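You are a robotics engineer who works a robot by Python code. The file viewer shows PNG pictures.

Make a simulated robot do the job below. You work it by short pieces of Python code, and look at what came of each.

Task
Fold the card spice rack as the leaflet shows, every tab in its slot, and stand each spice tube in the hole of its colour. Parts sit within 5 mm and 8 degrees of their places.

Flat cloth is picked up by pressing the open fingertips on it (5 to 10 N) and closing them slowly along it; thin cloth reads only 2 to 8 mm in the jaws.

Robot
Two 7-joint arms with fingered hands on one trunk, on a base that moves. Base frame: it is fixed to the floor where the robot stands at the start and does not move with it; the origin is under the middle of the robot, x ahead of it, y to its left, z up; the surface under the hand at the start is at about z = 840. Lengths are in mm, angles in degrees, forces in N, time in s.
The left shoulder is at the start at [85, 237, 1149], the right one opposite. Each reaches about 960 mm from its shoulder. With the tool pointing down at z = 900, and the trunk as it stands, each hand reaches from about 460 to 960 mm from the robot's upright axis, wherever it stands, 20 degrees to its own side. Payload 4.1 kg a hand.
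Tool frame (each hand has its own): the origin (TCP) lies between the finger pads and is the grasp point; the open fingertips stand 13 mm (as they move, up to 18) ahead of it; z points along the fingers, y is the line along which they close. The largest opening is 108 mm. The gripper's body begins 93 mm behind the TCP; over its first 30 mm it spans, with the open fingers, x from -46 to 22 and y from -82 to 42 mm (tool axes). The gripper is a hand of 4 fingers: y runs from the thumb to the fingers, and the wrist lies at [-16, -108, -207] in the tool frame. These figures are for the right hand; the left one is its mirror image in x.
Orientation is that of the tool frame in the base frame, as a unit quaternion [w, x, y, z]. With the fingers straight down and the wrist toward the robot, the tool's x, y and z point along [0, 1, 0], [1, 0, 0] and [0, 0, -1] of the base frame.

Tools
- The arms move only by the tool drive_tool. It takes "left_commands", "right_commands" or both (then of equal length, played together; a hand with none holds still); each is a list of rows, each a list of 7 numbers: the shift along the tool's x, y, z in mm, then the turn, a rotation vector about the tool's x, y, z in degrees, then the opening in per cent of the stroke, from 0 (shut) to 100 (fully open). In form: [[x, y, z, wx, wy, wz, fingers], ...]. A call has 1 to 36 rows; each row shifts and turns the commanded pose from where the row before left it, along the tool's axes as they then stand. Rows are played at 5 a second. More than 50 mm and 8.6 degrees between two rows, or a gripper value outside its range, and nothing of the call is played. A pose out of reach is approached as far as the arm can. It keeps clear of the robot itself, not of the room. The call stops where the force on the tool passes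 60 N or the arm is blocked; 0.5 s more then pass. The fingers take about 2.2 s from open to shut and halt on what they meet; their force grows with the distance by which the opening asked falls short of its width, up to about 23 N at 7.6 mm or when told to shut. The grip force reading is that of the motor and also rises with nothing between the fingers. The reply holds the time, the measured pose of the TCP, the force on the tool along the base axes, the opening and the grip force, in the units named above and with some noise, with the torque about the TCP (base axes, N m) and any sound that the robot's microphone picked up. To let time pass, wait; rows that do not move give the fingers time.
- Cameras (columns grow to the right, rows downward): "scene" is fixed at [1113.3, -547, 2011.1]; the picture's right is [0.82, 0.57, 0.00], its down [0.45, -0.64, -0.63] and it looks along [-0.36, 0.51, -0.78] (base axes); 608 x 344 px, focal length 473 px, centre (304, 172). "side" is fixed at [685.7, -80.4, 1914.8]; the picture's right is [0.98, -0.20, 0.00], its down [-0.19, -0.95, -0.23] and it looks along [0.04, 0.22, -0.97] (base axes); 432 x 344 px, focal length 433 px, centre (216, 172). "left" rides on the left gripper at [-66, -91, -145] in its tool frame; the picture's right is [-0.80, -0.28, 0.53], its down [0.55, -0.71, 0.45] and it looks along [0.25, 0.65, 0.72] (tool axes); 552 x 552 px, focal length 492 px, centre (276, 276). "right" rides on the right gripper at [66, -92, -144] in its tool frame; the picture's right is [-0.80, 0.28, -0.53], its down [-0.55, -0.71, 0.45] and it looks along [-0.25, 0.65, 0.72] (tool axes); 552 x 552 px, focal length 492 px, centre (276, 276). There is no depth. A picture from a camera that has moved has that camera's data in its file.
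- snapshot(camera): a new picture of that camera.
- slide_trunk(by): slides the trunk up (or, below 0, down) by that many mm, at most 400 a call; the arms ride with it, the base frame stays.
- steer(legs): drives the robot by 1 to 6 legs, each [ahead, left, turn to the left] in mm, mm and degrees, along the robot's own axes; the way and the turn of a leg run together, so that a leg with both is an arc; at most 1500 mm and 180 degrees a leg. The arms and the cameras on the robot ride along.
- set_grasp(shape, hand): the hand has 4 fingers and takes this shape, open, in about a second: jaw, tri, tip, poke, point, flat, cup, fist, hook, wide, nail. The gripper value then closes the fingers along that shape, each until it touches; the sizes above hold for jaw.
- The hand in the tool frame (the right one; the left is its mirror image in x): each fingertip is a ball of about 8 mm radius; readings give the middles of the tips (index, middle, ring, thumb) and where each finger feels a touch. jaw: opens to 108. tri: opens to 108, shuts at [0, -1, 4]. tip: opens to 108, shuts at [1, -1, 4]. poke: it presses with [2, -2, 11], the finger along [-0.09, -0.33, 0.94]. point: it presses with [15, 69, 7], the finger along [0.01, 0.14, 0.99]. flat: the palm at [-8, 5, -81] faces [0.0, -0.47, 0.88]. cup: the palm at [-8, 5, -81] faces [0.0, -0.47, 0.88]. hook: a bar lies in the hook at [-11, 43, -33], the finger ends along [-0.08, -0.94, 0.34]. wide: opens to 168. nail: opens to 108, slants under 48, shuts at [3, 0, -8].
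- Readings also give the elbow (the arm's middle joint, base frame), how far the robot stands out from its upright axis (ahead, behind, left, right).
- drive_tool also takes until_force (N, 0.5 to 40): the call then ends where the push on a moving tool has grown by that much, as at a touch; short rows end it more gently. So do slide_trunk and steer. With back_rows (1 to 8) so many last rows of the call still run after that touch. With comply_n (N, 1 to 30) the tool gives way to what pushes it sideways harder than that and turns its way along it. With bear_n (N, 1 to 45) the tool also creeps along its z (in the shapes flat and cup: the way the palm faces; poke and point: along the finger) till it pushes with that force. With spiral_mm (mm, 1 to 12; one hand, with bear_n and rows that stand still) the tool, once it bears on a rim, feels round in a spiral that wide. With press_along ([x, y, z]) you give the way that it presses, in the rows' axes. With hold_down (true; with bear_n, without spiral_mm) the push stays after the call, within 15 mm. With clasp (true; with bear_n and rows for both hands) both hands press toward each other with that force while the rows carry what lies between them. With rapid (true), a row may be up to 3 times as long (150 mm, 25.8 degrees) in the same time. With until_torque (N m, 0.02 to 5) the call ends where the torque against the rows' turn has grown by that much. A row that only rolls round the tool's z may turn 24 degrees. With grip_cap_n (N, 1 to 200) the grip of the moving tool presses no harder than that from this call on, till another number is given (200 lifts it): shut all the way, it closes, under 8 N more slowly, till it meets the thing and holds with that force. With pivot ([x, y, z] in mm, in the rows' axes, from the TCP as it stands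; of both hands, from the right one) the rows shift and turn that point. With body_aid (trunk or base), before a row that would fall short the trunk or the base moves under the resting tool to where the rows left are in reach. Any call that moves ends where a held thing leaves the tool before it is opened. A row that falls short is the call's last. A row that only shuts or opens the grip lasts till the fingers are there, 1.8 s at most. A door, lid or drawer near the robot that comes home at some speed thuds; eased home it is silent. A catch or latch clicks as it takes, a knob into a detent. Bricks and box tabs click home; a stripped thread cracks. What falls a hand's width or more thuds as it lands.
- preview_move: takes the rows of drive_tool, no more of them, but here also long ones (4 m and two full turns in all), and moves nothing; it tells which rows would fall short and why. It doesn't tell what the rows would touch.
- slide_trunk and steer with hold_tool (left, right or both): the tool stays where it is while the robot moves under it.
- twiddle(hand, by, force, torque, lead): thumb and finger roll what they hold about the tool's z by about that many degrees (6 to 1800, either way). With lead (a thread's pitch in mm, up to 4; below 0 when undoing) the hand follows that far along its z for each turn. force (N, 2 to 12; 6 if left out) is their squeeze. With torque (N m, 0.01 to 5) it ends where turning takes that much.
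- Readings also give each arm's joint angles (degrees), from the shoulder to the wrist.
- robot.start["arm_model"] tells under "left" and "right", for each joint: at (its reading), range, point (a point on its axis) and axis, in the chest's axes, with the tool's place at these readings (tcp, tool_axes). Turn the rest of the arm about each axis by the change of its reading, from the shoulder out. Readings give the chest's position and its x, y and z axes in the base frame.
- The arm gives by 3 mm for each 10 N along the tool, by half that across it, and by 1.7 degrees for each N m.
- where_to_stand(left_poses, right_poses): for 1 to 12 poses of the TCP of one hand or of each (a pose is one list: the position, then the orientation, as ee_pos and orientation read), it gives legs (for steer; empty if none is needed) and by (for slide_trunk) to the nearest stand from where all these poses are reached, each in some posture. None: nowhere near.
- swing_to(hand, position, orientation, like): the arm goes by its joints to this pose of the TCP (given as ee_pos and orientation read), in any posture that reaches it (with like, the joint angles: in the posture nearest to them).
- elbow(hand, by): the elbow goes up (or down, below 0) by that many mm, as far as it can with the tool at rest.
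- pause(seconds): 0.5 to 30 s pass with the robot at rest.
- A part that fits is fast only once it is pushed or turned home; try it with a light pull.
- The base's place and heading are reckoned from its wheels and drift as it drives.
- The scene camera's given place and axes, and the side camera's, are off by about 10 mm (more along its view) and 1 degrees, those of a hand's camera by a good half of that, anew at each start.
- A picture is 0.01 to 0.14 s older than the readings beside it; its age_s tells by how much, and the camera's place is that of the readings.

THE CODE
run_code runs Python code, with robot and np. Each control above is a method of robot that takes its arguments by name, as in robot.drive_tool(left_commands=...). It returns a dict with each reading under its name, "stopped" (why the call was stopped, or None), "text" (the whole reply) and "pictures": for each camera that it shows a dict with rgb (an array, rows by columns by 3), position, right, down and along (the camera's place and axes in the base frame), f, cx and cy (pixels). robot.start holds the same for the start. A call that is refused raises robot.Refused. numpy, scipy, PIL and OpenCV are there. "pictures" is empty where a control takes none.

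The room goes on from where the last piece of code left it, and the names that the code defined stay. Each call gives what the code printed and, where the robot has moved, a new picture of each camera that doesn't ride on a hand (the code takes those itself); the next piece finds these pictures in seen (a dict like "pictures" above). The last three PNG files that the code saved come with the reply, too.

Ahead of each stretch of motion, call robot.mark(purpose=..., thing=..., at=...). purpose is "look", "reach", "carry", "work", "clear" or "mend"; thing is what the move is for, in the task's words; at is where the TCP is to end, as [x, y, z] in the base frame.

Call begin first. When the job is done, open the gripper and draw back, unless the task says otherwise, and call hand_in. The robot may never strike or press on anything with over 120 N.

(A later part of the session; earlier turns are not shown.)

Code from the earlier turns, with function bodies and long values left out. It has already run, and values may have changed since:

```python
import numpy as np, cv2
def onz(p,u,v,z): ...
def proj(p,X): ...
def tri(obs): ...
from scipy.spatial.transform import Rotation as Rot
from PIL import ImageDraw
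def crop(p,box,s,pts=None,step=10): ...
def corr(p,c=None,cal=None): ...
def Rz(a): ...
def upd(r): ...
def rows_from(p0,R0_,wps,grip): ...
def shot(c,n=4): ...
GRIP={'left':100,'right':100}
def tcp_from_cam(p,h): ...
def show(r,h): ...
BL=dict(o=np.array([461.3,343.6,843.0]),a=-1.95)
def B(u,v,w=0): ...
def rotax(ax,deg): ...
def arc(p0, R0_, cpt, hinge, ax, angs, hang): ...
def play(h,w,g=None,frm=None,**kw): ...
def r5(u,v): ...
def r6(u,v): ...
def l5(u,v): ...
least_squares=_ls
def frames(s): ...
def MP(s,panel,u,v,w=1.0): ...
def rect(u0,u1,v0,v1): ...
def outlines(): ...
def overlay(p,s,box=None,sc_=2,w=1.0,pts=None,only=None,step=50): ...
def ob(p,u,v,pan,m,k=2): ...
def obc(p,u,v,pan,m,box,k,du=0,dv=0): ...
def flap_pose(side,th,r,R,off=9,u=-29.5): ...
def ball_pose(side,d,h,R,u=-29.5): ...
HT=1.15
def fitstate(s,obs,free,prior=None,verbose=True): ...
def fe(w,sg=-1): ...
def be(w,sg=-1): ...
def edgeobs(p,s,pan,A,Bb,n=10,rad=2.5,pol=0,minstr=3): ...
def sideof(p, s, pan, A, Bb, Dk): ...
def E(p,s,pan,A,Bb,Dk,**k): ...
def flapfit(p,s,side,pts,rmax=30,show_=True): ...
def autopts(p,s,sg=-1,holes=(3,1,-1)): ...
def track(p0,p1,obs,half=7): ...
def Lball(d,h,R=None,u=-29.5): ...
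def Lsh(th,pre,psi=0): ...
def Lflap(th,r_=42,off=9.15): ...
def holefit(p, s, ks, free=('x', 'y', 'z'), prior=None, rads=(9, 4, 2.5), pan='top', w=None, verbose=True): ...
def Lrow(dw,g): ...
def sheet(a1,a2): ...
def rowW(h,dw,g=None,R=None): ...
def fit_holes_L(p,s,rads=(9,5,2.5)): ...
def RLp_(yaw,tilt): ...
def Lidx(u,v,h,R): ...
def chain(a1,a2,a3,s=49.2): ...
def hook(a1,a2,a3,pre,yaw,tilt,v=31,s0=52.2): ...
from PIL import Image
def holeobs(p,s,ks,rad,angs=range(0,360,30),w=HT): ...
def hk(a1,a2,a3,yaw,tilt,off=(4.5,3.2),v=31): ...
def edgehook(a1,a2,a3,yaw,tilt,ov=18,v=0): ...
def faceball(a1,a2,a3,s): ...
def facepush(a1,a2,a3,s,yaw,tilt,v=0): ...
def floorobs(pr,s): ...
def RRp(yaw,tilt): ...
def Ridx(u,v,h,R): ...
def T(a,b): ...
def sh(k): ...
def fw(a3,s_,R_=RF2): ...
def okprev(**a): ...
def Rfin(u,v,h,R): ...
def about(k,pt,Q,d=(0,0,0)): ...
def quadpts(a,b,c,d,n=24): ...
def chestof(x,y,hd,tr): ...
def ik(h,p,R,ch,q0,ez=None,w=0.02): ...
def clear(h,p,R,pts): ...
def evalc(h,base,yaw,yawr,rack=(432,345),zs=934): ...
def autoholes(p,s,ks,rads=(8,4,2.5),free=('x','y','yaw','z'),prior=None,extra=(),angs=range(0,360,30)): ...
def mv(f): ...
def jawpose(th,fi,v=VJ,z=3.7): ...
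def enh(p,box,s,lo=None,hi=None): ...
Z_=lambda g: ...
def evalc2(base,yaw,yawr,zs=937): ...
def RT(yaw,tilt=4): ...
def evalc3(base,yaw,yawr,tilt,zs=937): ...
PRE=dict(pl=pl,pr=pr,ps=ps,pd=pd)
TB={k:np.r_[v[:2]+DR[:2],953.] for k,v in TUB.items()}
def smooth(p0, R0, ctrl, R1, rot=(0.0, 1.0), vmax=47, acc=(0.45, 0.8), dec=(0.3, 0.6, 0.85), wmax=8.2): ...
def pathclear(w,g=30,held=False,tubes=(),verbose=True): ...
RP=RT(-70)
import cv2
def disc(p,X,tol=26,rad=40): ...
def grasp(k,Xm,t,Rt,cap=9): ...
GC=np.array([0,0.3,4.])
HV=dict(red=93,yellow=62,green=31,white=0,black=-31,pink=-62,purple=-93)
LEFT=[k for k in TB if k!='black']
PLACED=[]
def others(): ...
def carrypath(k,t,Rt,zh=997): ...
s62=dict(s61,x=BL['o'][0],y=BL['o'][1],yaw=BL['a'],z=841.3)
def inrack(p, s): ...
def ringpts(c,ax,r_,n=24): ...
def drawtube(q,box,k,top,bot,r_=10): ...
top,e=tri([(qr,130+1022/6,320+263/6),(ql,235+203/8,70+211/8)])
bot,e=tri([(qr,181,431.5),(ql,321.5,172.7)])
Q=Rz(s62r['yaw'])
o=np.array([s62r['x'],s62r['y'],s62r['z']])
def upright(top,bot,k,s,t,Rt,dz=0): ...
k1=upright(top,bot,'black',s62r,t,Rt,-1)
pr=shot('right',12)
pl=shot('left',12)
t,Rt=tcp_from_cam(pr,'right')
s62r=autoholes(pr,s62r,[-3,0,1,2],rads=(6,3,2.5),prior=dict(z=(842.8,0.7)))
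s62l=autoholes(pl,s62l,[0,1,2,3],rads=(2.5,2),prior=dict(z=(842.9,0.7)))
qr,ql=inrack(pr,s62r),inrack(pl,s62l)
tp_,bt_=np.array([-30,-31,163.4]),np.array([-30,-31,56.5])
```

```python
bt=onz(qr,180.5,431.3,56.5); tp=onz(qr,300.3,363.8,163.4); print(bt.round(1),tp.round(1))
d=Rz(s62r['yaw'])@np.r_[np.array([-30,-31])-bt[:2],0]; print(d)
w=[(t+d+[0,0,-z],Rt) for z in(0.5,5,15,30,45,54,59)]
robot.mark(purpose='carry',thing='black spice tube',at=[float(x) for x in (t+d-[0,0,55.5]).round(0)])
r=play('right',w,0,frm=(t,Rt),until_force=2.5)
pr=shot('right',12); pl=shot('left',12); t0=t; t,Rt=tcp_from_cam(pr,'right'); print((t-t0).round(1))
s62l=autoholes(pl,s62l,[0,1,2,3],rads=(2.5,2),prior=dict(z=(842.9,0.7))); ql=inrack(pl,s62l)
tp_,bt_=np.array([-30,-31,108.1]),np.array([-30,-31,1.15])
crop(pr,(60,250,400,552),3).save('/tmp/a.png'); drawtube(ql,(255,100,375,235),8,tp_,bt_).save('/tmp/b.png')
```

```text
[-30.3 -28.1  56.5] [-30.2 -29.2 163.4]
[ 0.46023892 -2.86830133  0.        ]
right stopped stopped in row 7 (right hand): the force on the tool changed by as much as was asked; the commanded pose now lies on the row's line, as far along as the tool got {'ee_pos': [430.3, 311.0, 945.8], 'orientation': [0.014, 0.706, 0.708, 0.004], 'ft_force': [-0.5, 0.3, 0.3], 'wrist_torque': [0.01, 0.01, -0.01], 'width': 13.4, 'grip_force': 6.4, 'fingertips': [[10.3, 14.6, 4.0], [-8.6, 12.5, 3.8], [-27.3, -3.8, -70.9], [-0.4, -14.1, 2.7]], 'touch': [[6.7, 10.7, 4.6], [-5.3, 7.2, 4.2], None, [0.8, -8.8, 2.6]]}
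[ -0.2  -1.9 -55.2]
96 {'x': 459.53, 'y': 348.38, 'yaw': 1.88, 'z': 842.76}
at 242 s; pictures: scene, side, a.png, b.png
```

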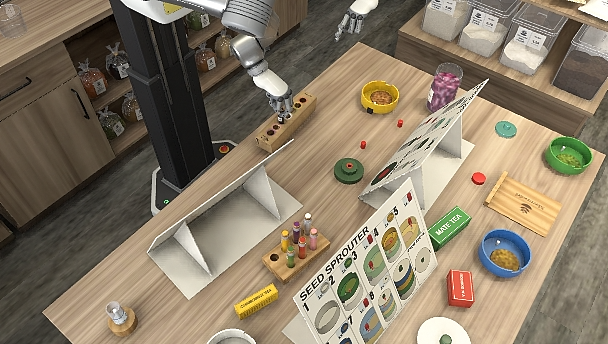

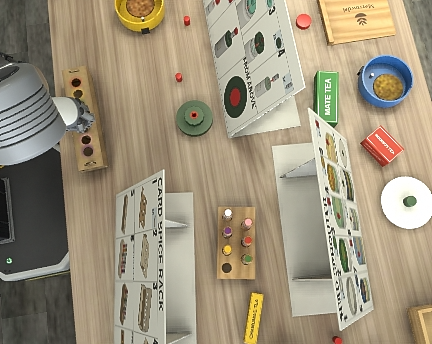

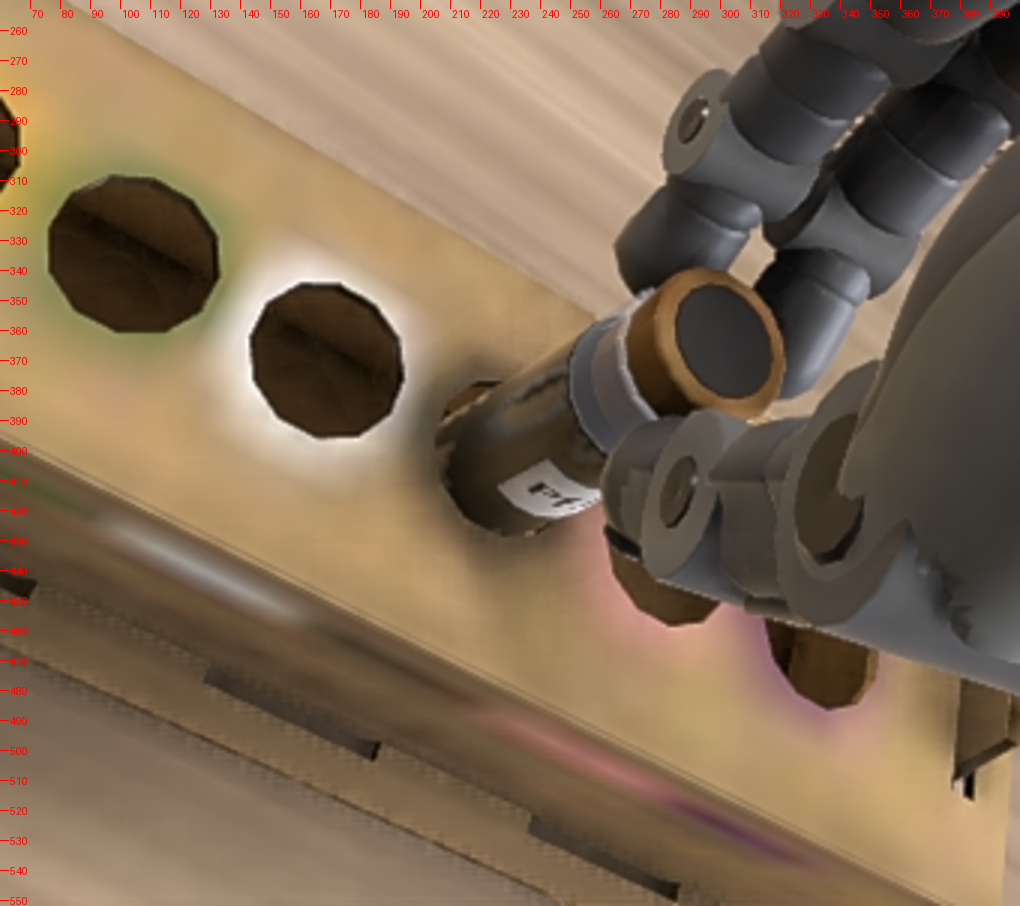

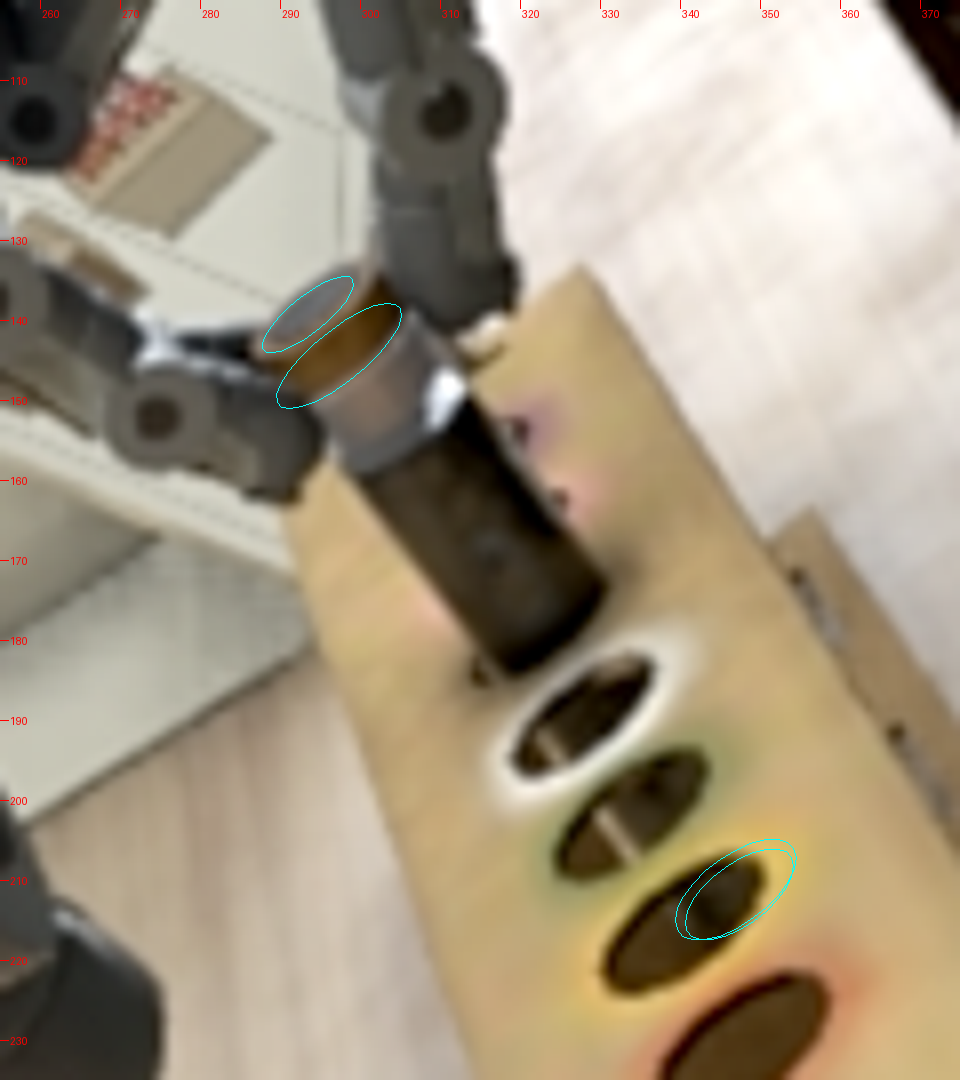

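```python
ps=shot('scene',12); pd=shot('side',12)
c=Image.new('RGB',(1280,840)); c.paste(crop(PRE['pd'],(200,190,280,295),8),(0,0)); c.paste(crop(pd,(200,190,280,295),8),(640,0)); c.save('/tmp/a.png')
def shift(a,b,box):
    A=cv2.cvtColor(a['rgb'],cv2.COLOR_RGB2GRAY).astype(np.float32); Bq=cv2.cvtColor(b['rgb'],cv2.COLOR_RGB2GRAY).astype(np.float32)
    W=np.array([[1,0,box[0]],[0,1,box[1]]],np.float32); cc,W=cv2.findTransformECC(A[box[1]:box[3],box[0]:box[2]].copy(),Bq,W,cv2.MOTION_TRANSLATION,(3,60,1e-6),None,1)
    return (W[:,2]-box[:2]).round(2),round(cc,3)
print(shift(PRE['pd'],pd,(214,202,262,226)),shift(PRE['pd'],pd,(238,250,262,284)),shift(PRE['pd'],pd,(140,165,172,190)),shift(PRE['pd'],pd,(70,150,112,176)))
PLACED.append('black')
def backpath(k,t,Rt,zh=980):
    X=TB[k]-RP@GC; x,y=t[:2]
    ctrl=[(x,y,1020),(x+50,y-14,1040),(660,255,1048),(735,150,1048),((X[0]+730)/2,X[1]+55,1045),(X[0],X[1],1035),(X[0],X[1],zh)]
    return smooth(t,Rt,ctrl,RP,rot=(0.12,0.8),acc=(0.4,0.75))
w=backpath('green',t,Rt); print(pathclear(w,30,tubes=others()))
okprev(right_commands=rows_from(t,Rt,w,30))
```

```text
(array([-0.01, -0.03]), 0.993) (array([ 0.05, -0.01]), 0.982) (array([0.  , 0.03]), 0.991) (array([-0.31,  0.11]), 0.971)
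0 [432. 311. 964.]  [('Tth', 8), ('Tfi', 10)] ez 1422
1 [438. 310. 997.]  [('Tth', 32), ('Tfi', 38)] ez 1454
2 [ 467.  302. 1029.]  [('Tth', 62), ('Tfi', 81)] ez 1488
3 [ 510.  291. 1038.]  [('Tth', 87), ('Tfi', 118)] ez 1496
4 [ 554.  279. 1042.]  [('ring', 106), ('hand', 118)] ez 1496
5 [ 597.  265. 1045.]  [('ring', 87), ('hand', 95)] ez 1489
6 [ 639.  247. 1047.]  [('ring', 72), ('hand', 75)] ez 1480
7 [ 676.  220. 1048.]  [('hand', 60), ('ring', 65)] ez 1469
8 [ 704.  185. 1048.]  [('hand', 52), ('ring', 68)] ez 1459
9 [ 723.  144. 1048.]  [('hand', 51), ('th', 77)] ez 1451
10 [ 734.  100. 1047.]  [('hand', 59), ('th', 76)] ez 1445
11 [ 741.   55. 1046.]  [('Tmi', 72), ('hand', 73)] ez 1438
12 [ 746.    9. 1044.]  [('Tth', 70), ('Tfi', 71)] ez 1432
13 [ 753.  -35. 1039.]  [('Tfi', 66), ('Tth', 67)] ez 1427
14 [ 759.  -66. 1020.]  [('Tfi', 46), ('Tmi', 48)] ez 1409
15 [761. -74. 994.]  [('Tfi', 25), ('Tth', 27)] ez 1387
16 [761. -75. 980.]  [('Tfi', 15), ('Tth', 16)] ez 1376
(8, 'Tth', 0)
every row is in reach
at 242 s; pictures: scene, side, a.png
```

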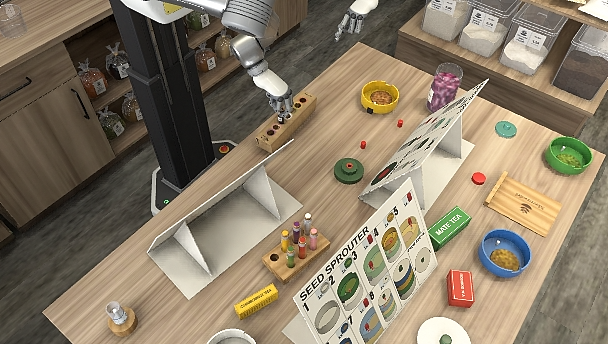

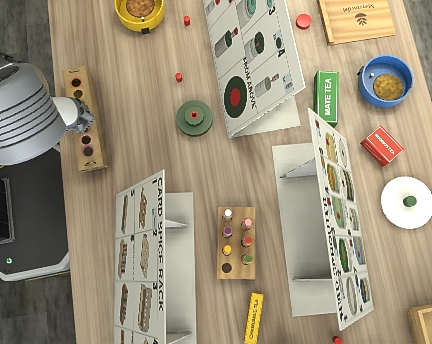

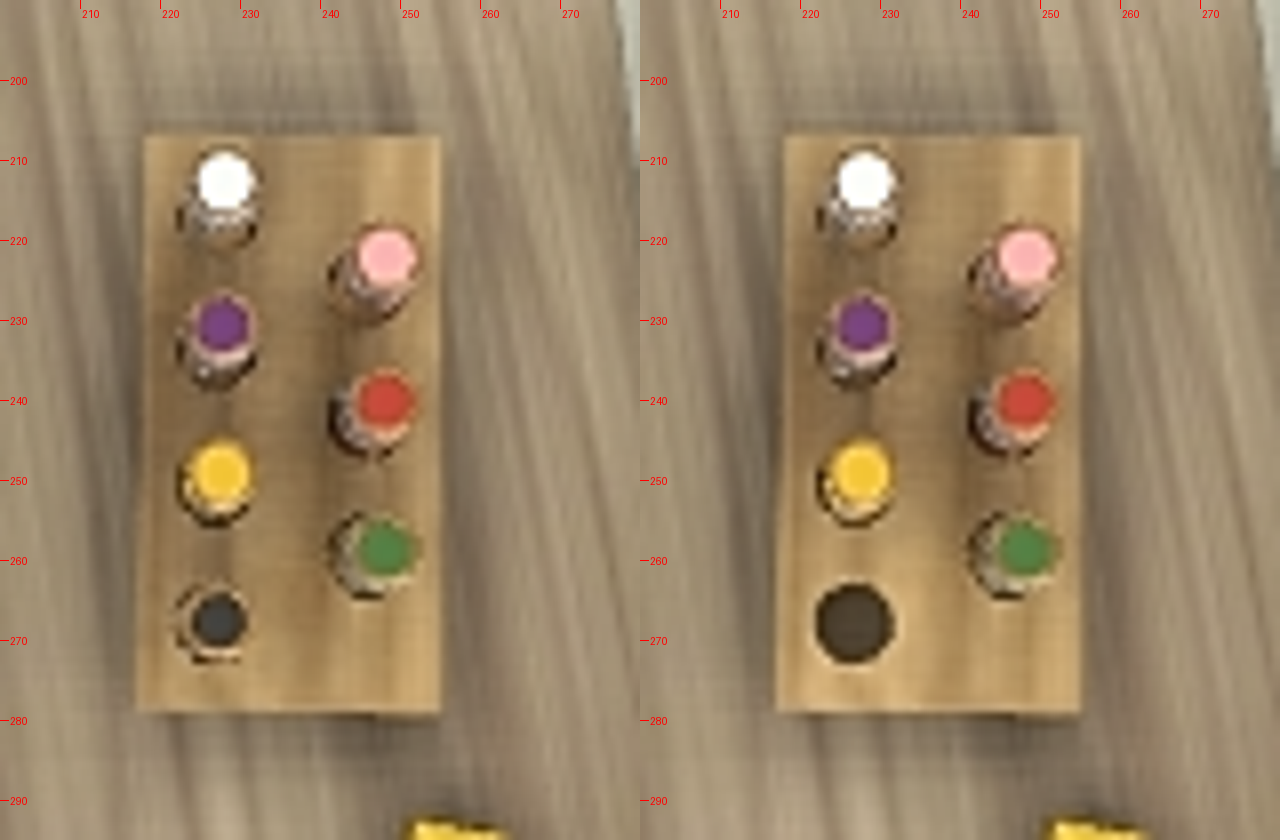

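```python
RQ=Rt.copy(); RP=RT(-70,1)
def leave(kprev,k,t,Rt):
    w=backpath(k,t,Rt,978); c=pathclear(w,30,tubes=others(),verbose=False); print('clearance',c,pathclear(w[2:],30,tubes=others(),verbose=False))
    rows=rows_from(t,Rt,w,30)
    if not okprev(right_commands=rows): return None
    robot.mark(purpose='clear',thing=kprev+' spice tube',at=[float(x) for x in t.round(0)])
    r=upd(robot.drive_tool(right_commands=[Z_(30)])); GRIP['right']=30; print(r['right_width'],r.get('right_touch'))
    robot.mark(purpose='reach',thing=k+' spice tube',at=[float(x) for x in np.r_[TB[k][:2],938].round(0)])
    r=upd(robot.drive_tool(right_commands=rows)); show(r,'right'); print(r['right_elbow'],r['right_joint angles']); return r
def hoverlook(k):
    global pr,pl,t,Rt
    pr=shot('right',8); t,Rt=tcp_from_cam(pr,'right'); c,rr,col=disc(pr,TB[k]); print('tcp',t.round(1),k,c.round(1),(c-TB[k]).round(1),rr.round(2),col.round())
    crop(corr(pr),(0,200,400,552),2,pts=[c]).save('/tmp/a.png'); pl=shot('left',8); crop(pl,(260,110,440,320),5).save('/tmp/b.png'); return c
r=leave('black','green',t,Rt); Xm=hoverlook('green')
```

```text
clearance (8, 'Tth', 0) (14, 'Tth', 14)
every row is in reach
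32.0 None
right stopped None {'ee_pos': [758.4, -74.9, 979.2], 'orientation': [0.004, 0.985, 0.174, -0.011], 'ft_force': [0.0, 0.0, -0.1], 'wrist_torque': [-0.01, -0.02, 0.0], 'width': 31.9, 'grip_force': 0.0, 'fingertips': [[9.2, 23.6, 4.2], [-8.6, 24.2, 4.2], [-26.8, -7.9, -60.0], [-1.9, -24.1, 3.2]]}
[463.1, -73.1, 1387.6] [83.0, 39.8, -117.1, 49.8, -99.0, 63.1, -72.1]
tcp [760.8 -76.8 977.2] green [761.1 -75.1 953. ] [0.  0.1 0. ] [7.05 7.25] [ 81. 113.  69.]
at 248 s; pictures: scene, side, a.png, b.png
```

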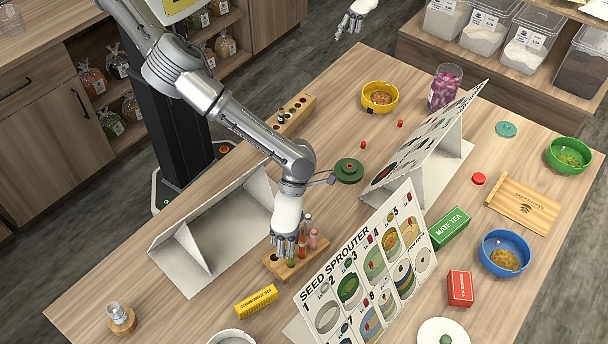

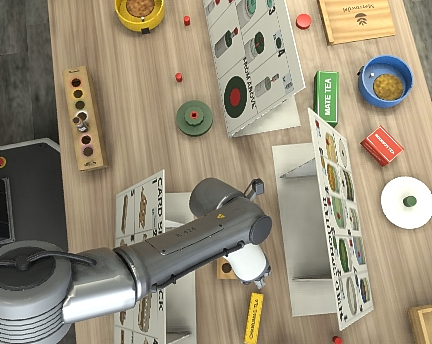

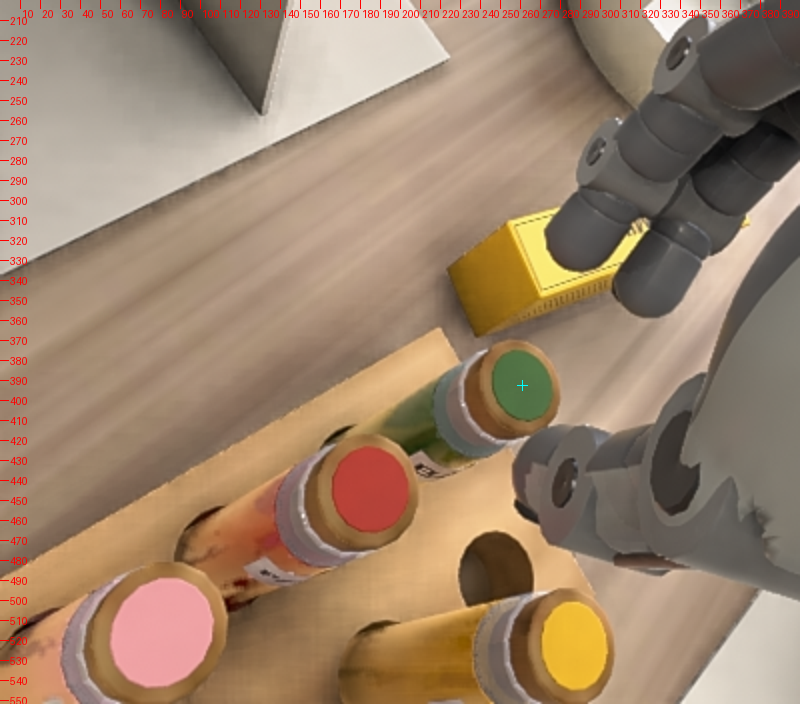

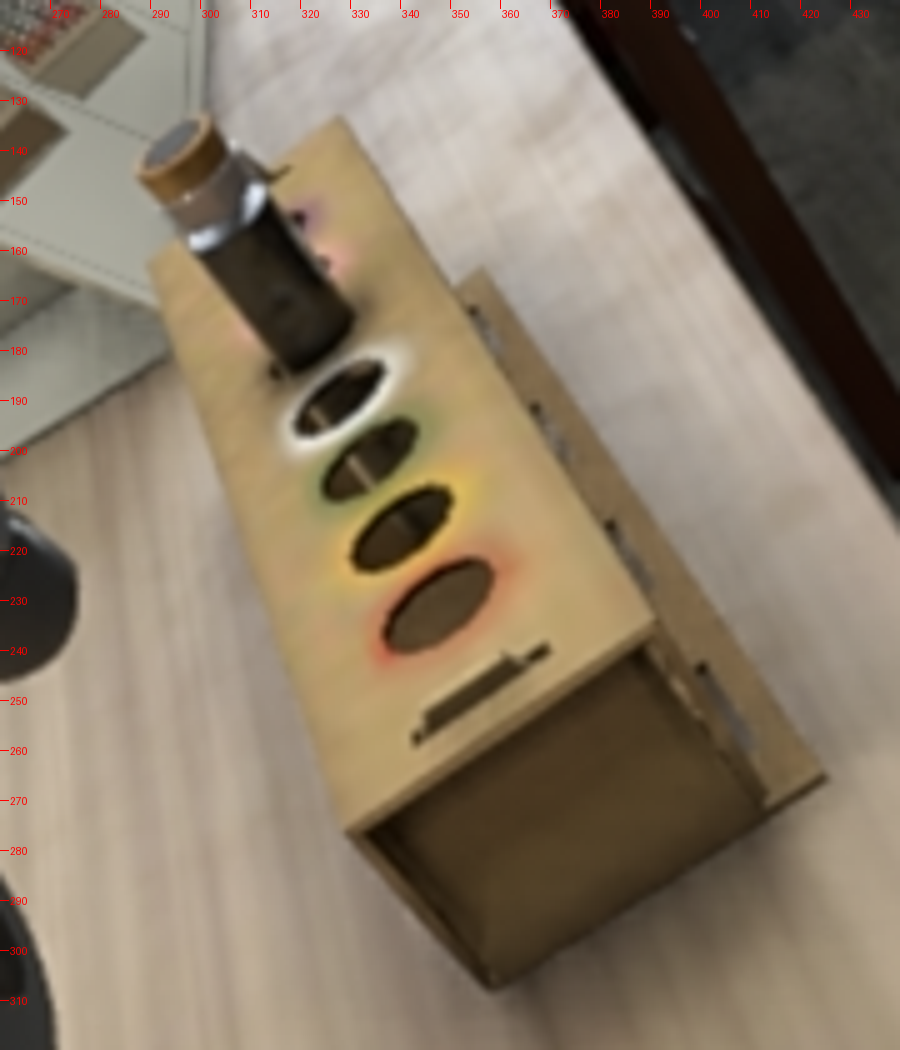

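```python
ZG=932.5
def grasp(k,Xm,t,Rt,cap=10):
    tg=np.r_[Xm[:2],ZG]-RP@GC; d=tg-t; print('corr',d.round(1))
    w=[(t+d*np.array([a,a,b]),RP) for a,b in((0.8,0.33),(1,0.74),(1,1))]
    robot.mark(purpose='reach',thing=k+' spice tube',at=[float(x) for x in tg.round(0)])
    r=upd(robot.drive_tool(right_commands=rows_from(t,Rt,w,GRIP['right'])+[Z_(0)]*3,grip_cap_n=cap)); GRIP['right']=0; show(r,'right'); LEFT.remove(k); return r
r=grasp('green',Xm,t,Rt)
pr=shot('right',8); t,Rt=tcp_from_cam(pr,'right'); c,rr,col=disc(pr,Xm); print(t.round(1),c.round(1),rr.round(2),proj(corr(pr),c).round(1),'top in tool',(Rt.T@(c-t)).round(1))
crop(corr(pr),(60,250,400,552),3,pts=[Xm]).save('/tmp/a.png')
```

```text
corr [  0.3   2.  -40.7]
right stopped None {'ee_pos': [758.3, -72.5, 937.9], 'orientation': [0.001, 0.986, 0.169, -0.012], 'ft_force': [0.1, 0.3, -0.2], 'mean force': [0.15, -0.27, 0.12], 'wrist_torque': [-0.01, 0.01, -0.02], 'width': 12.8, 'grip_force': 7.2, 'fingertips': [[9.4, 12.9, 5.1], [-10.4, 10.8, 3.7], [-26.9, -8.0, -66.2], [-0.4, -17.7, 3.0]], 'touch': [[5.6, 8.6, 5.1], [-6.0, 7.2, 3.8], None, [1.1, -11.3, 3.0]]}
[760.4 -75.2 938.3] [760.5 -74.3 953. ] [7.45 7.57] [320.3 362.6] top in tool [  0.   -0.9 -14.7]
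at 250 s; pictures: scene, side, a.png
```

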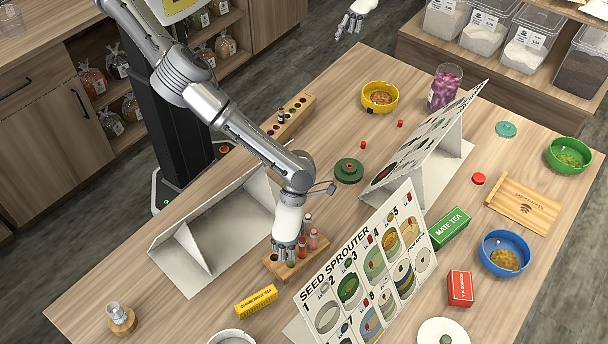

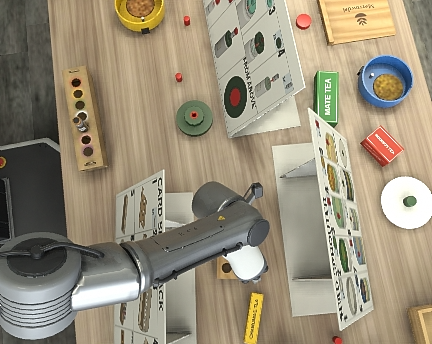

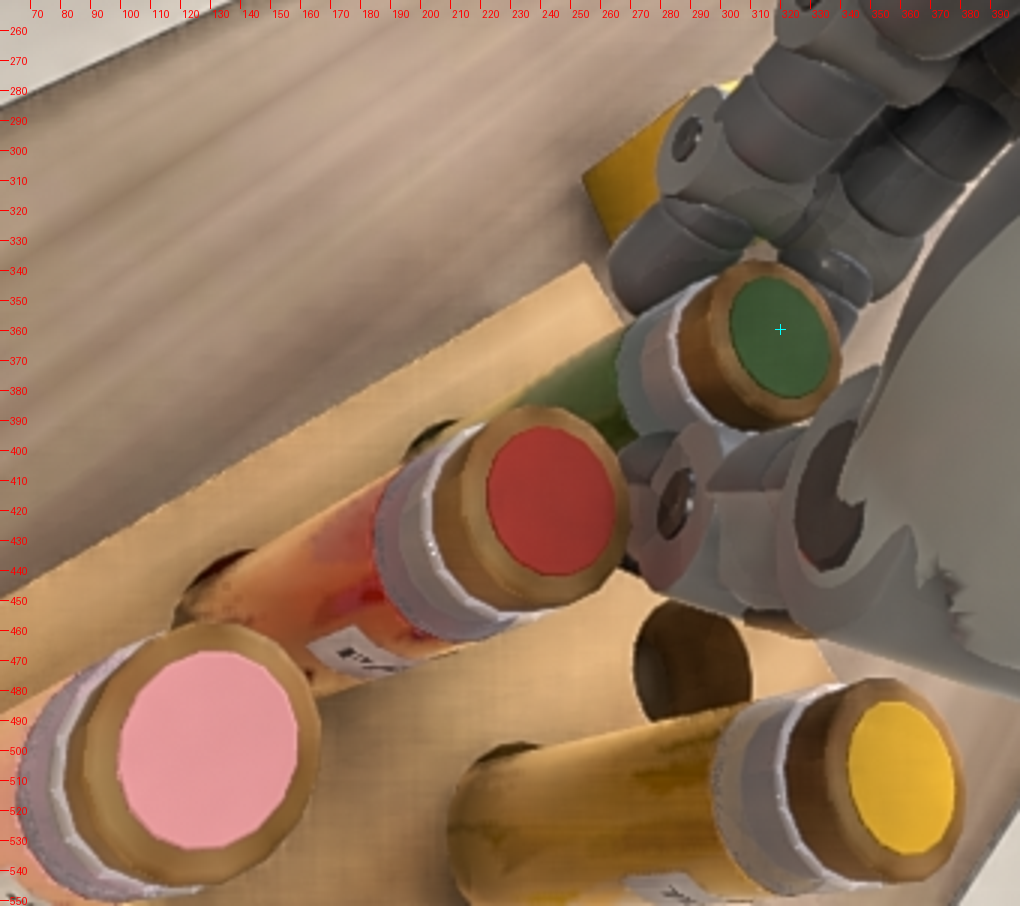

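```python
BL['o']=np.array([461.2,346.5,841.1]); BL['a']=2.2
def carrypath(k,t,Rt,zh=1003):
    H=B(-30,HV[k],0)-RQ@GC; x,y=t[:2]
    ctrl=[(x,y,1005),(x,y,1075),((x+725)/2,y+45,1074),(730,150,1072),(660,250,1070),(H[0]+45,H[1]-(H[1]-270)*0.15,1070),(H[0],H[1],1068),(H[0],H[1],zh)]
    return smooth(t,Rt,ctrl,RQ,rot=(0.2,0.85),acc=(0.25,0.45,0.75))
SR=dict(s62r); SL=dict(s62l)
def carry(k,t,Rt,zh=1003):
    w=carrypath(k,t,Rt,zh); print('clearance',pathclear(w,14,held=True,tubes=others(),verbose=False),pathclear(w[3:],14,held=True,tubes=others(),verbose=False),len(w))
    if not okprev(right_commands=rows_from(t,Rt,w,0)): return None
    robot.mark(purpose='carry',thing=k+' spice tube',at=[float(x) for x in B(-30,HV[k],94).round(0)])
    r=play('right',w,0,frm=(t,Rt)); print(r['right_elbow'],r['right_joint angles']); return r
def racklook(k,kr,kl):
    global pr,pl,t,Rt,SR,SL,qr,ql
    pr=shot('right',12); pl=shot('left',12); t,Rt=tcp_from_cam(pr,'right')
    SR=autoholes(pr,SR,kr,rads=(10,6,3,2.5),prior=dict(z=(842.4,1.0),yaw=(2.2,0.3))); SL=autoholes(pl,SL,kl,rads=(4,2.5,2),prior=dict(z=(842.9,0.7),yaw=(2.0,0.3)))
    qr,ql=inrack(pr,SR),inrack(pl,SL)
r=carry('green',t,Rt)
racklook('green',[0,2,3],[1,2,3])
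overlay(pr,SR,(0,200,400,552),3,-HT,only=['top']).save('/tmp/a.png'); enh(pr,(130,320,340,480),6).save('/tmp/b.png'); enh(pl,(235,70,375,235),7).save('/tmp/c.png')
```

```text
clearance (9, 'Tth', 0) (20, 'Ttube', 0) 20
every row is in reach
right stopped None {'ee_pos': [427.4, 377.3, 1001.7], 'orientation': [0.013, 0.705, 0.709, 0.006], 'ft_force': [-0.9, 0.2, -0.9], 'wrist_torque': [0.0, -0.03, 0.03], 'width': 12.8, 'grip_force': 9.7, 'fingertips': [[8.9, 12.7, 4.7], [-9.8, 10.6, 4.0], [-26.9, -3.9, -70.1], [-0.4, -17.7, 3.0]], 'touch': [[6.0, 9.4, 5.5], [-5.4, 6.9, 3.7], None, [1.5, -11.3, 2.9]]}
[460.1, 184.8, 1448.7] [102.4, 5.3, -110.4, 110.1, -128.2, 76.8, -40.4]
72 {'x': 460.09, 'y': 347.98, 'yaw': 2.19, 'z': 844.0}
72 {'x': 459.29, 'y': 348.97, 'yaw': 1.94, 'z': 842.96}
at 255 s; pictures: scene, side, a.png, b.png, c.png
```

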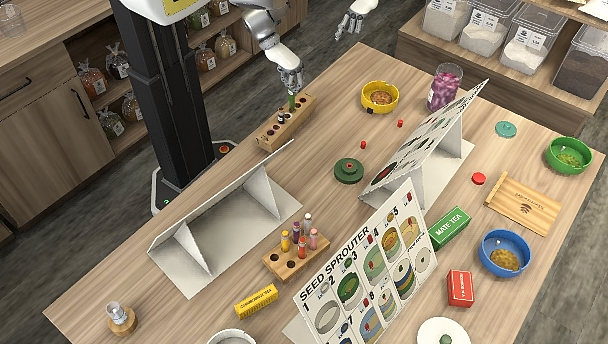

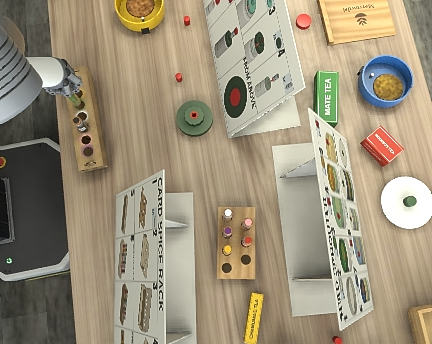

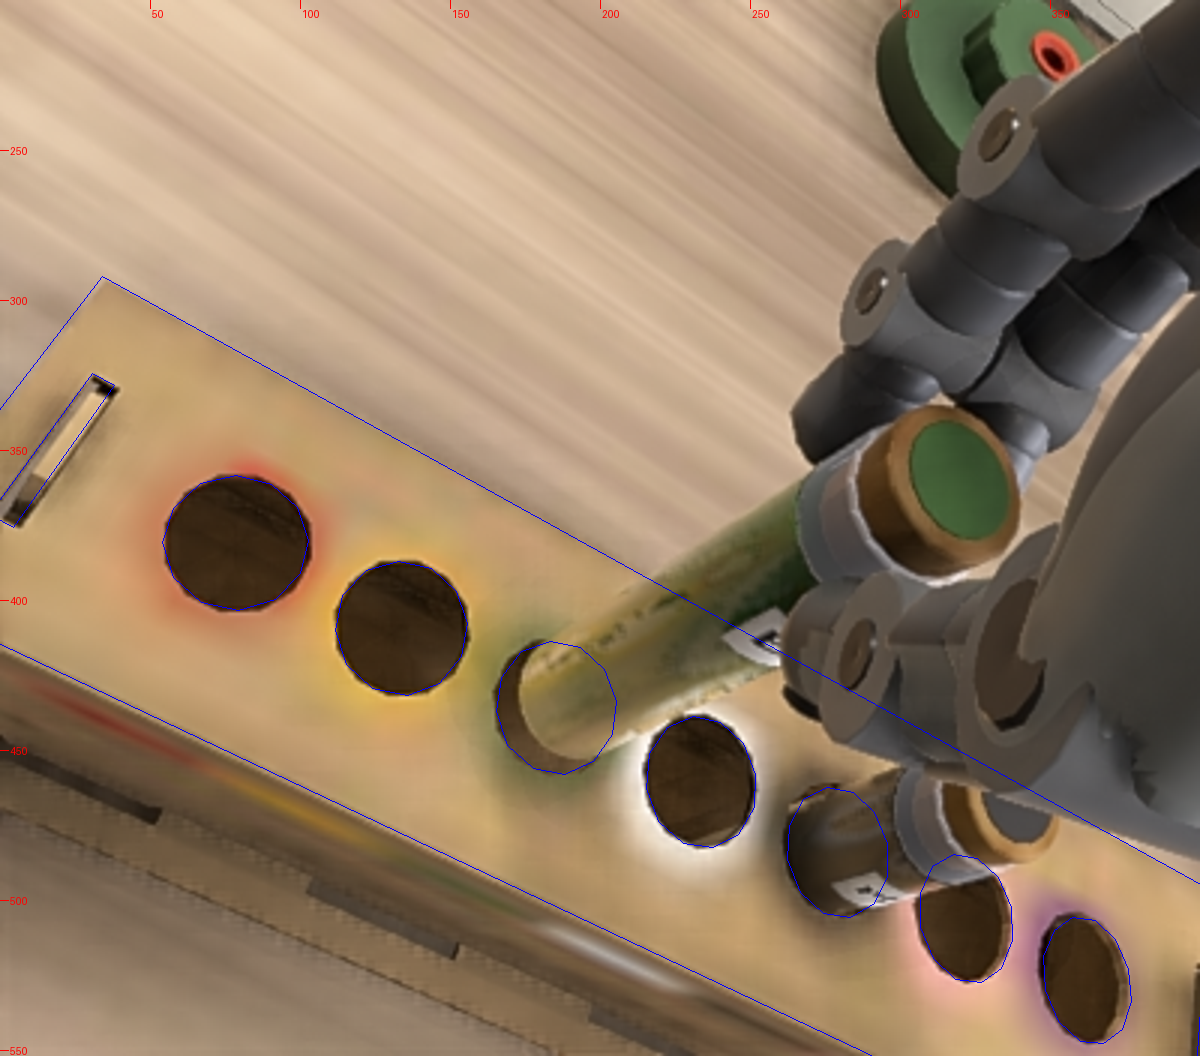

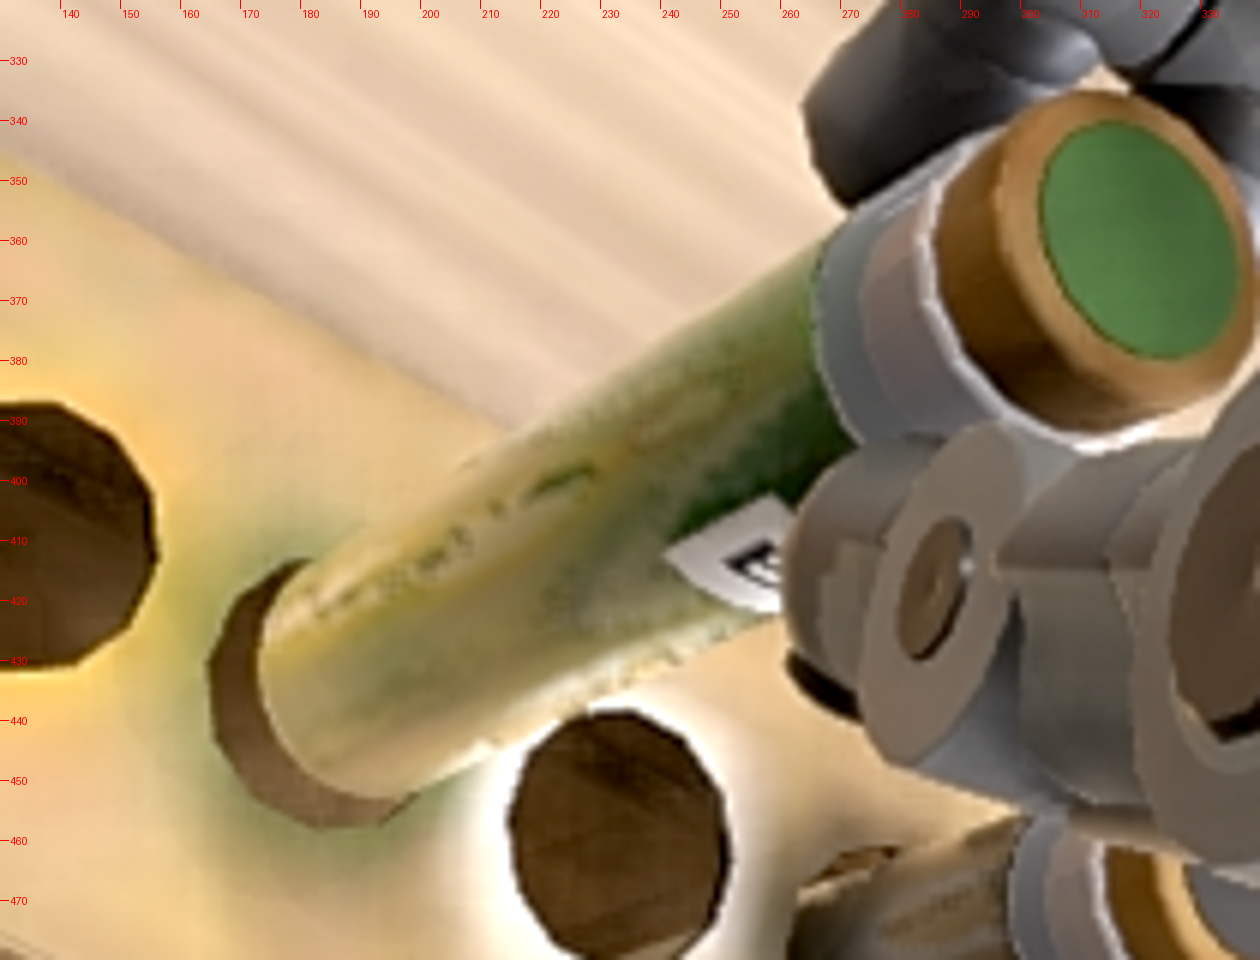

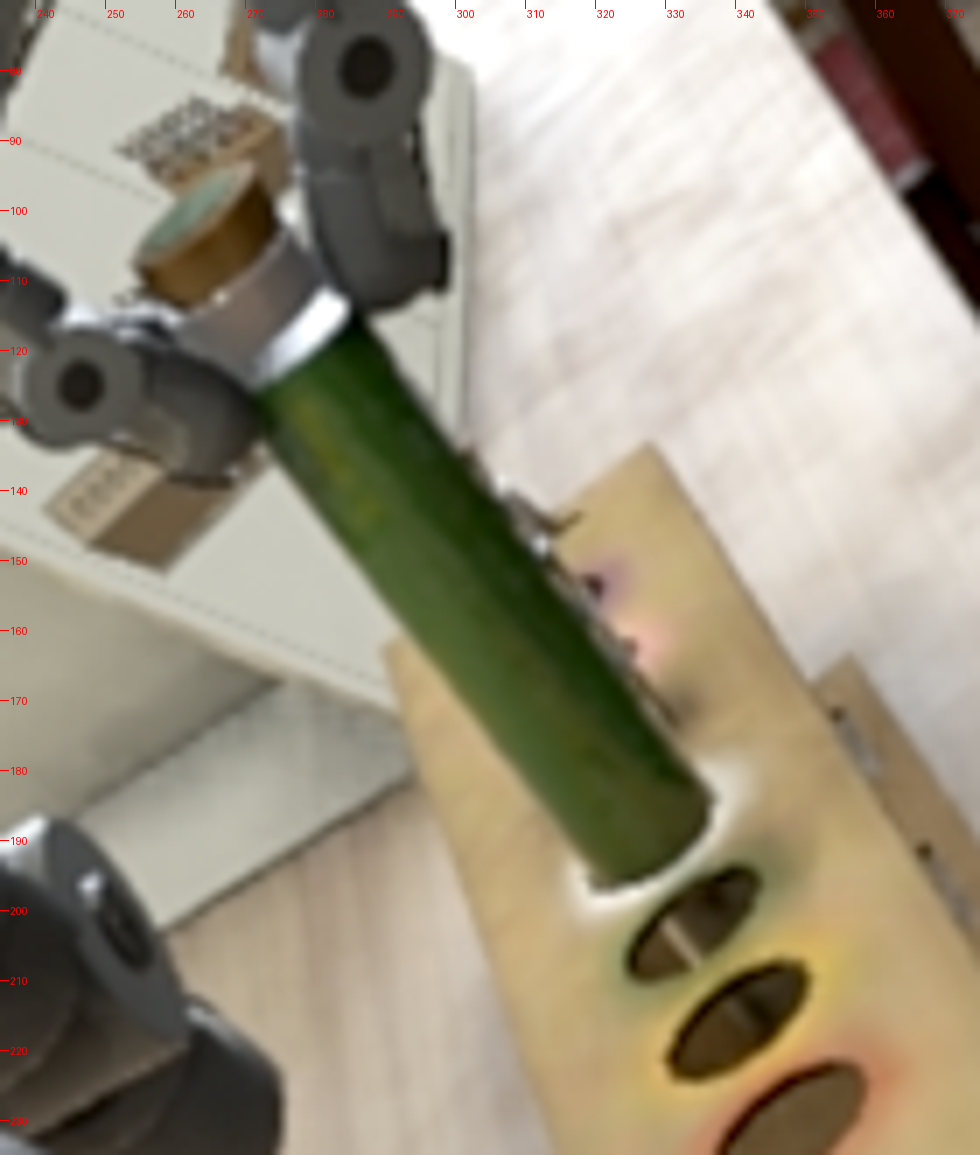

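```python
from scipy.spatial import ConvexHull
def hull(q,top,bot,r_=10):
    ax=top-bot; u=ax/np.linalg.norm(ax); P_=np.array([proj(q,x) for c,rr in((top-7*u,r_),(bot+0.5*u,r_)) for x in ringpts(c,ax,rr,48)[:-1]]); return ConvexHull(P_)
def fittube(k,dr,sr,dl,sl,br=(130,320,340,480),kr=6,bl=(235,70,375,235),kl=7):
    cv=lambda P_,b,s_:np.array(P_,float)/s_+b[:2]
    dr,sr,dl,sl=cv(dr,br,kr),cv(sr,br,kr),cv(dl,bl,kl),cv(sl,bl,kl)
    def res(x):
        top,bot=x[:3],x[3:]; o=[proj(qr,top)-dr,proj(ql,top)-dl,[(np.linalg.norm(top-bot)-107)*1.5]]
        for q,S in((qr,sr),(ql,sl)):
            E_=hull(q,top,bot).equations; o.append((S@E_[:,:2].T+E_[:,2]).max(1))
        return np.concatenate(o)
    s_=least_squares(res,[-30,HV[k],172,-30,HV[k],65.],loss='soft_l1',diff_step=1e-4); top,bot=s_.x[:3],s_.x[3:]
    print('top',top.round(1),'bot',bot.round(1),'L',np.linalg.norm(top-bot).round(1),res(s_.x).round(1))
    drawtube(qr,br,kr,top,bot).save('/tmp/a.png'); drawtube(ql,bl,kl,top,bot).save('/tmp/b.png'); return top,bot
top,bot=fittube('green',(1140,240),[(259,660),(268,612),(278,735),(322,780),(375,797),(415,791),(560,715),(400,512),(600,385),(780,262)],(195,213),[(590,875),(635,885),(680,858),(713,808),(690,765),(395,365),(305,480),(450,680),(540,805)])
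```

```text
top [-33.6  33.3 174.8] bot [-33.2  33.5  68. ] L 106.8 [-0.3  0.1 -1.1 -0.5 -0.2  0.1  0.6 -0.2 -0.3  0.1  0.5 -0.3 -0.1 -0.4
  0.6  0.  -0.  -0.  -0.4 -0.3 -0.9 -1.7 -0.9 -0.4]
at 255 s; pictures: a.png, b.png
```

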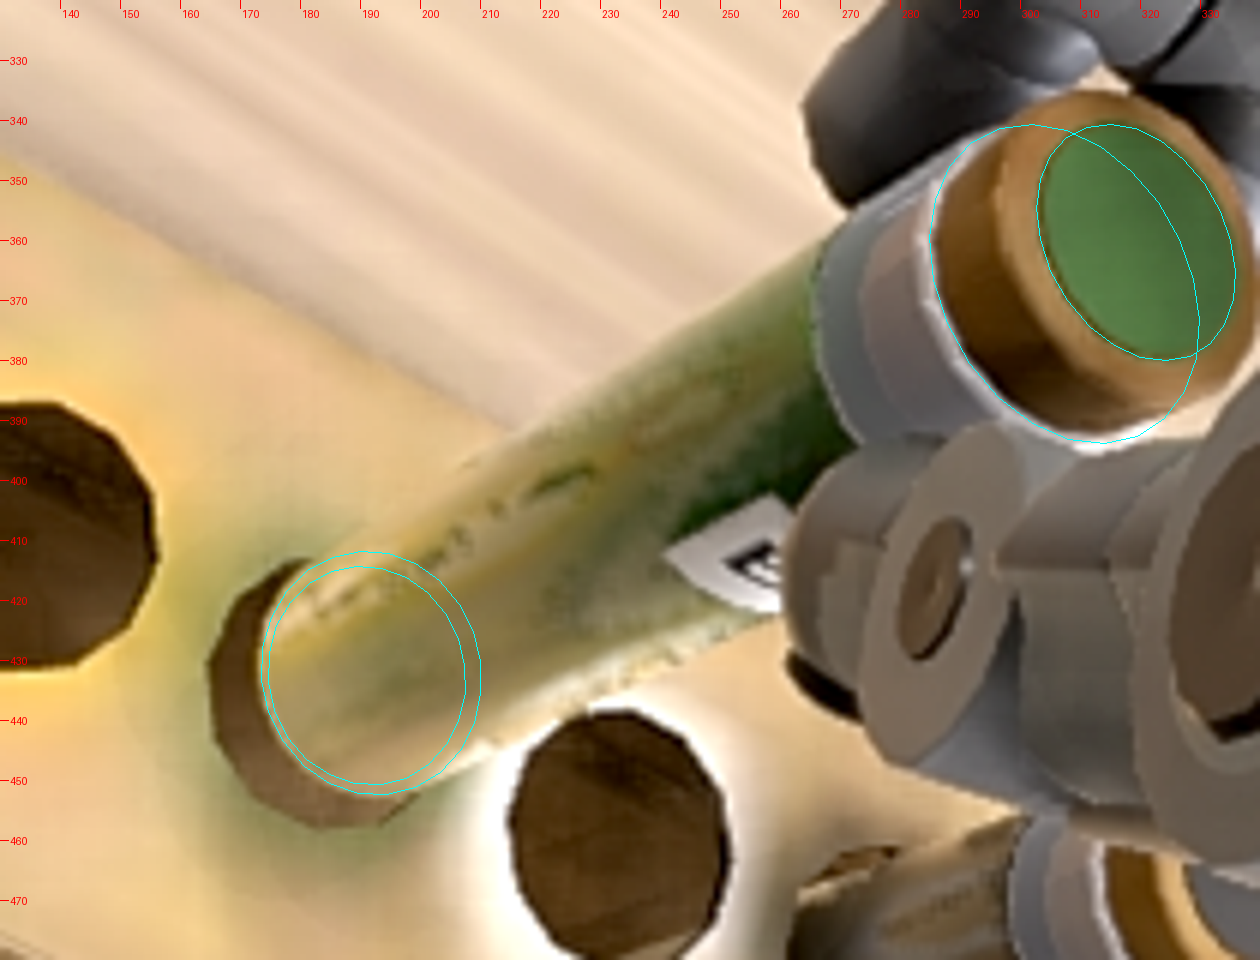

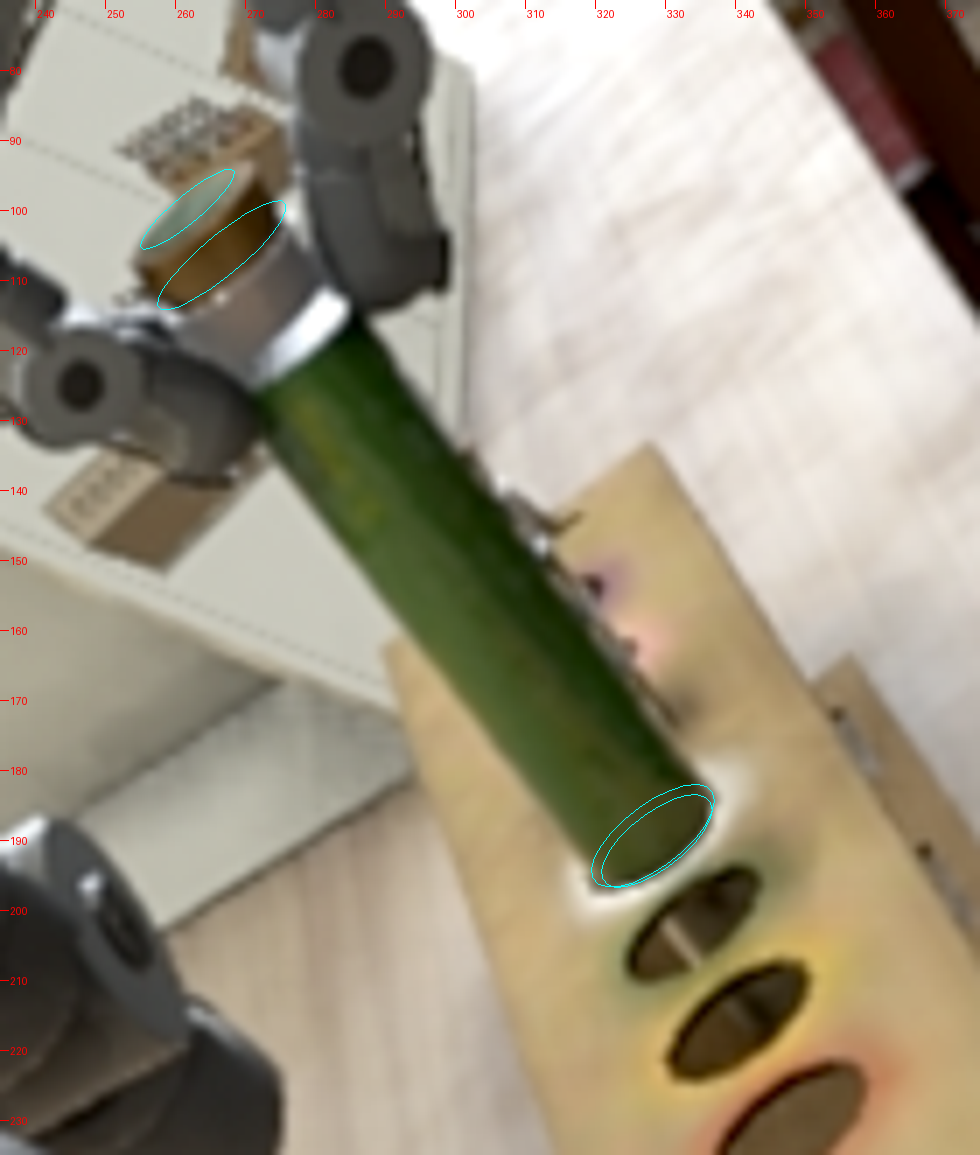

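```python
def insert(k,top,bot):
    global pr,pl,t,Rt,SL,ql
    p1,R1=upright(top,bot,k,SR,t,Rt); H=bot[2]; print('corr',(p1-t).round(1),Rot.from_matrix(R1@Rt.T).as_rotvec(degrees=True).round(1))
    hs=[H-0.3*(H-57),56.5,48,33,18,6,1,-2.5]
    w=[(p1+[0,0,h_-H],R1) for h_ in hs]
    robot.mark(purpose='carry',thing=k+' spice tube',at=[float(x) for x in (p1+[0,0,1.15-H]).round(0)])
    r=play('right',w,0,frm=(t,Rt),until_force=2.5)
    pr=shot('right',8); pl=shot('left',12); t0=t; t,Rt=tcp_from_cam(pr,'right'); print('moved',(t-t0).round(1),'bottom now',round(H+t[2]-t0[2],1))
    tp_,bt_=np.array([-30,HV[k],108.1]),np.array([-30,HV[k],53.2])
    crop(pr,(60,250,400,552),3).save('/tmp/a.png'); drawtube(ql,(255,100,385,255),7,tp_,bt_).save('/tmp/b.png'); return r
r=insert('green',top,bot)
```

```text
corr [ 3.6 -2.2 -0. ] [-0.1  0.2  0. ]
right stopped stopped in row 8 (right hand): the force on the tool changed by as much as was asked; the commanded pose now lies on the row's line, as far along as the tool got {'ee_pos': [428.9, 374.9, 935.6], 'orientation': [0.012, 0.705, 0.709, 0.005], 'ft_force': [-0.2, -0.6, 1.2], 'wrist_torque': [0.03, 0.0, -0.03], 'width': 13.1, 'grip_force': 9.3, 'fingertips': [[8.7, 12.1, 5.2], [-9.8, 10.6, 4.0], [-26.9, -3.9, -70.1], [-0.4, -17.7, 3.0]], 'touch': [[6.6, 8.4, 4.0], [-4.7, 7.3, 3.4], None, [1.0, -10.4, 3.5]]}
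moved [  4.6  -2.1 -67.2] bottom now 0.8
at 258 s; pictures: scene, side, a.png, b.png
```

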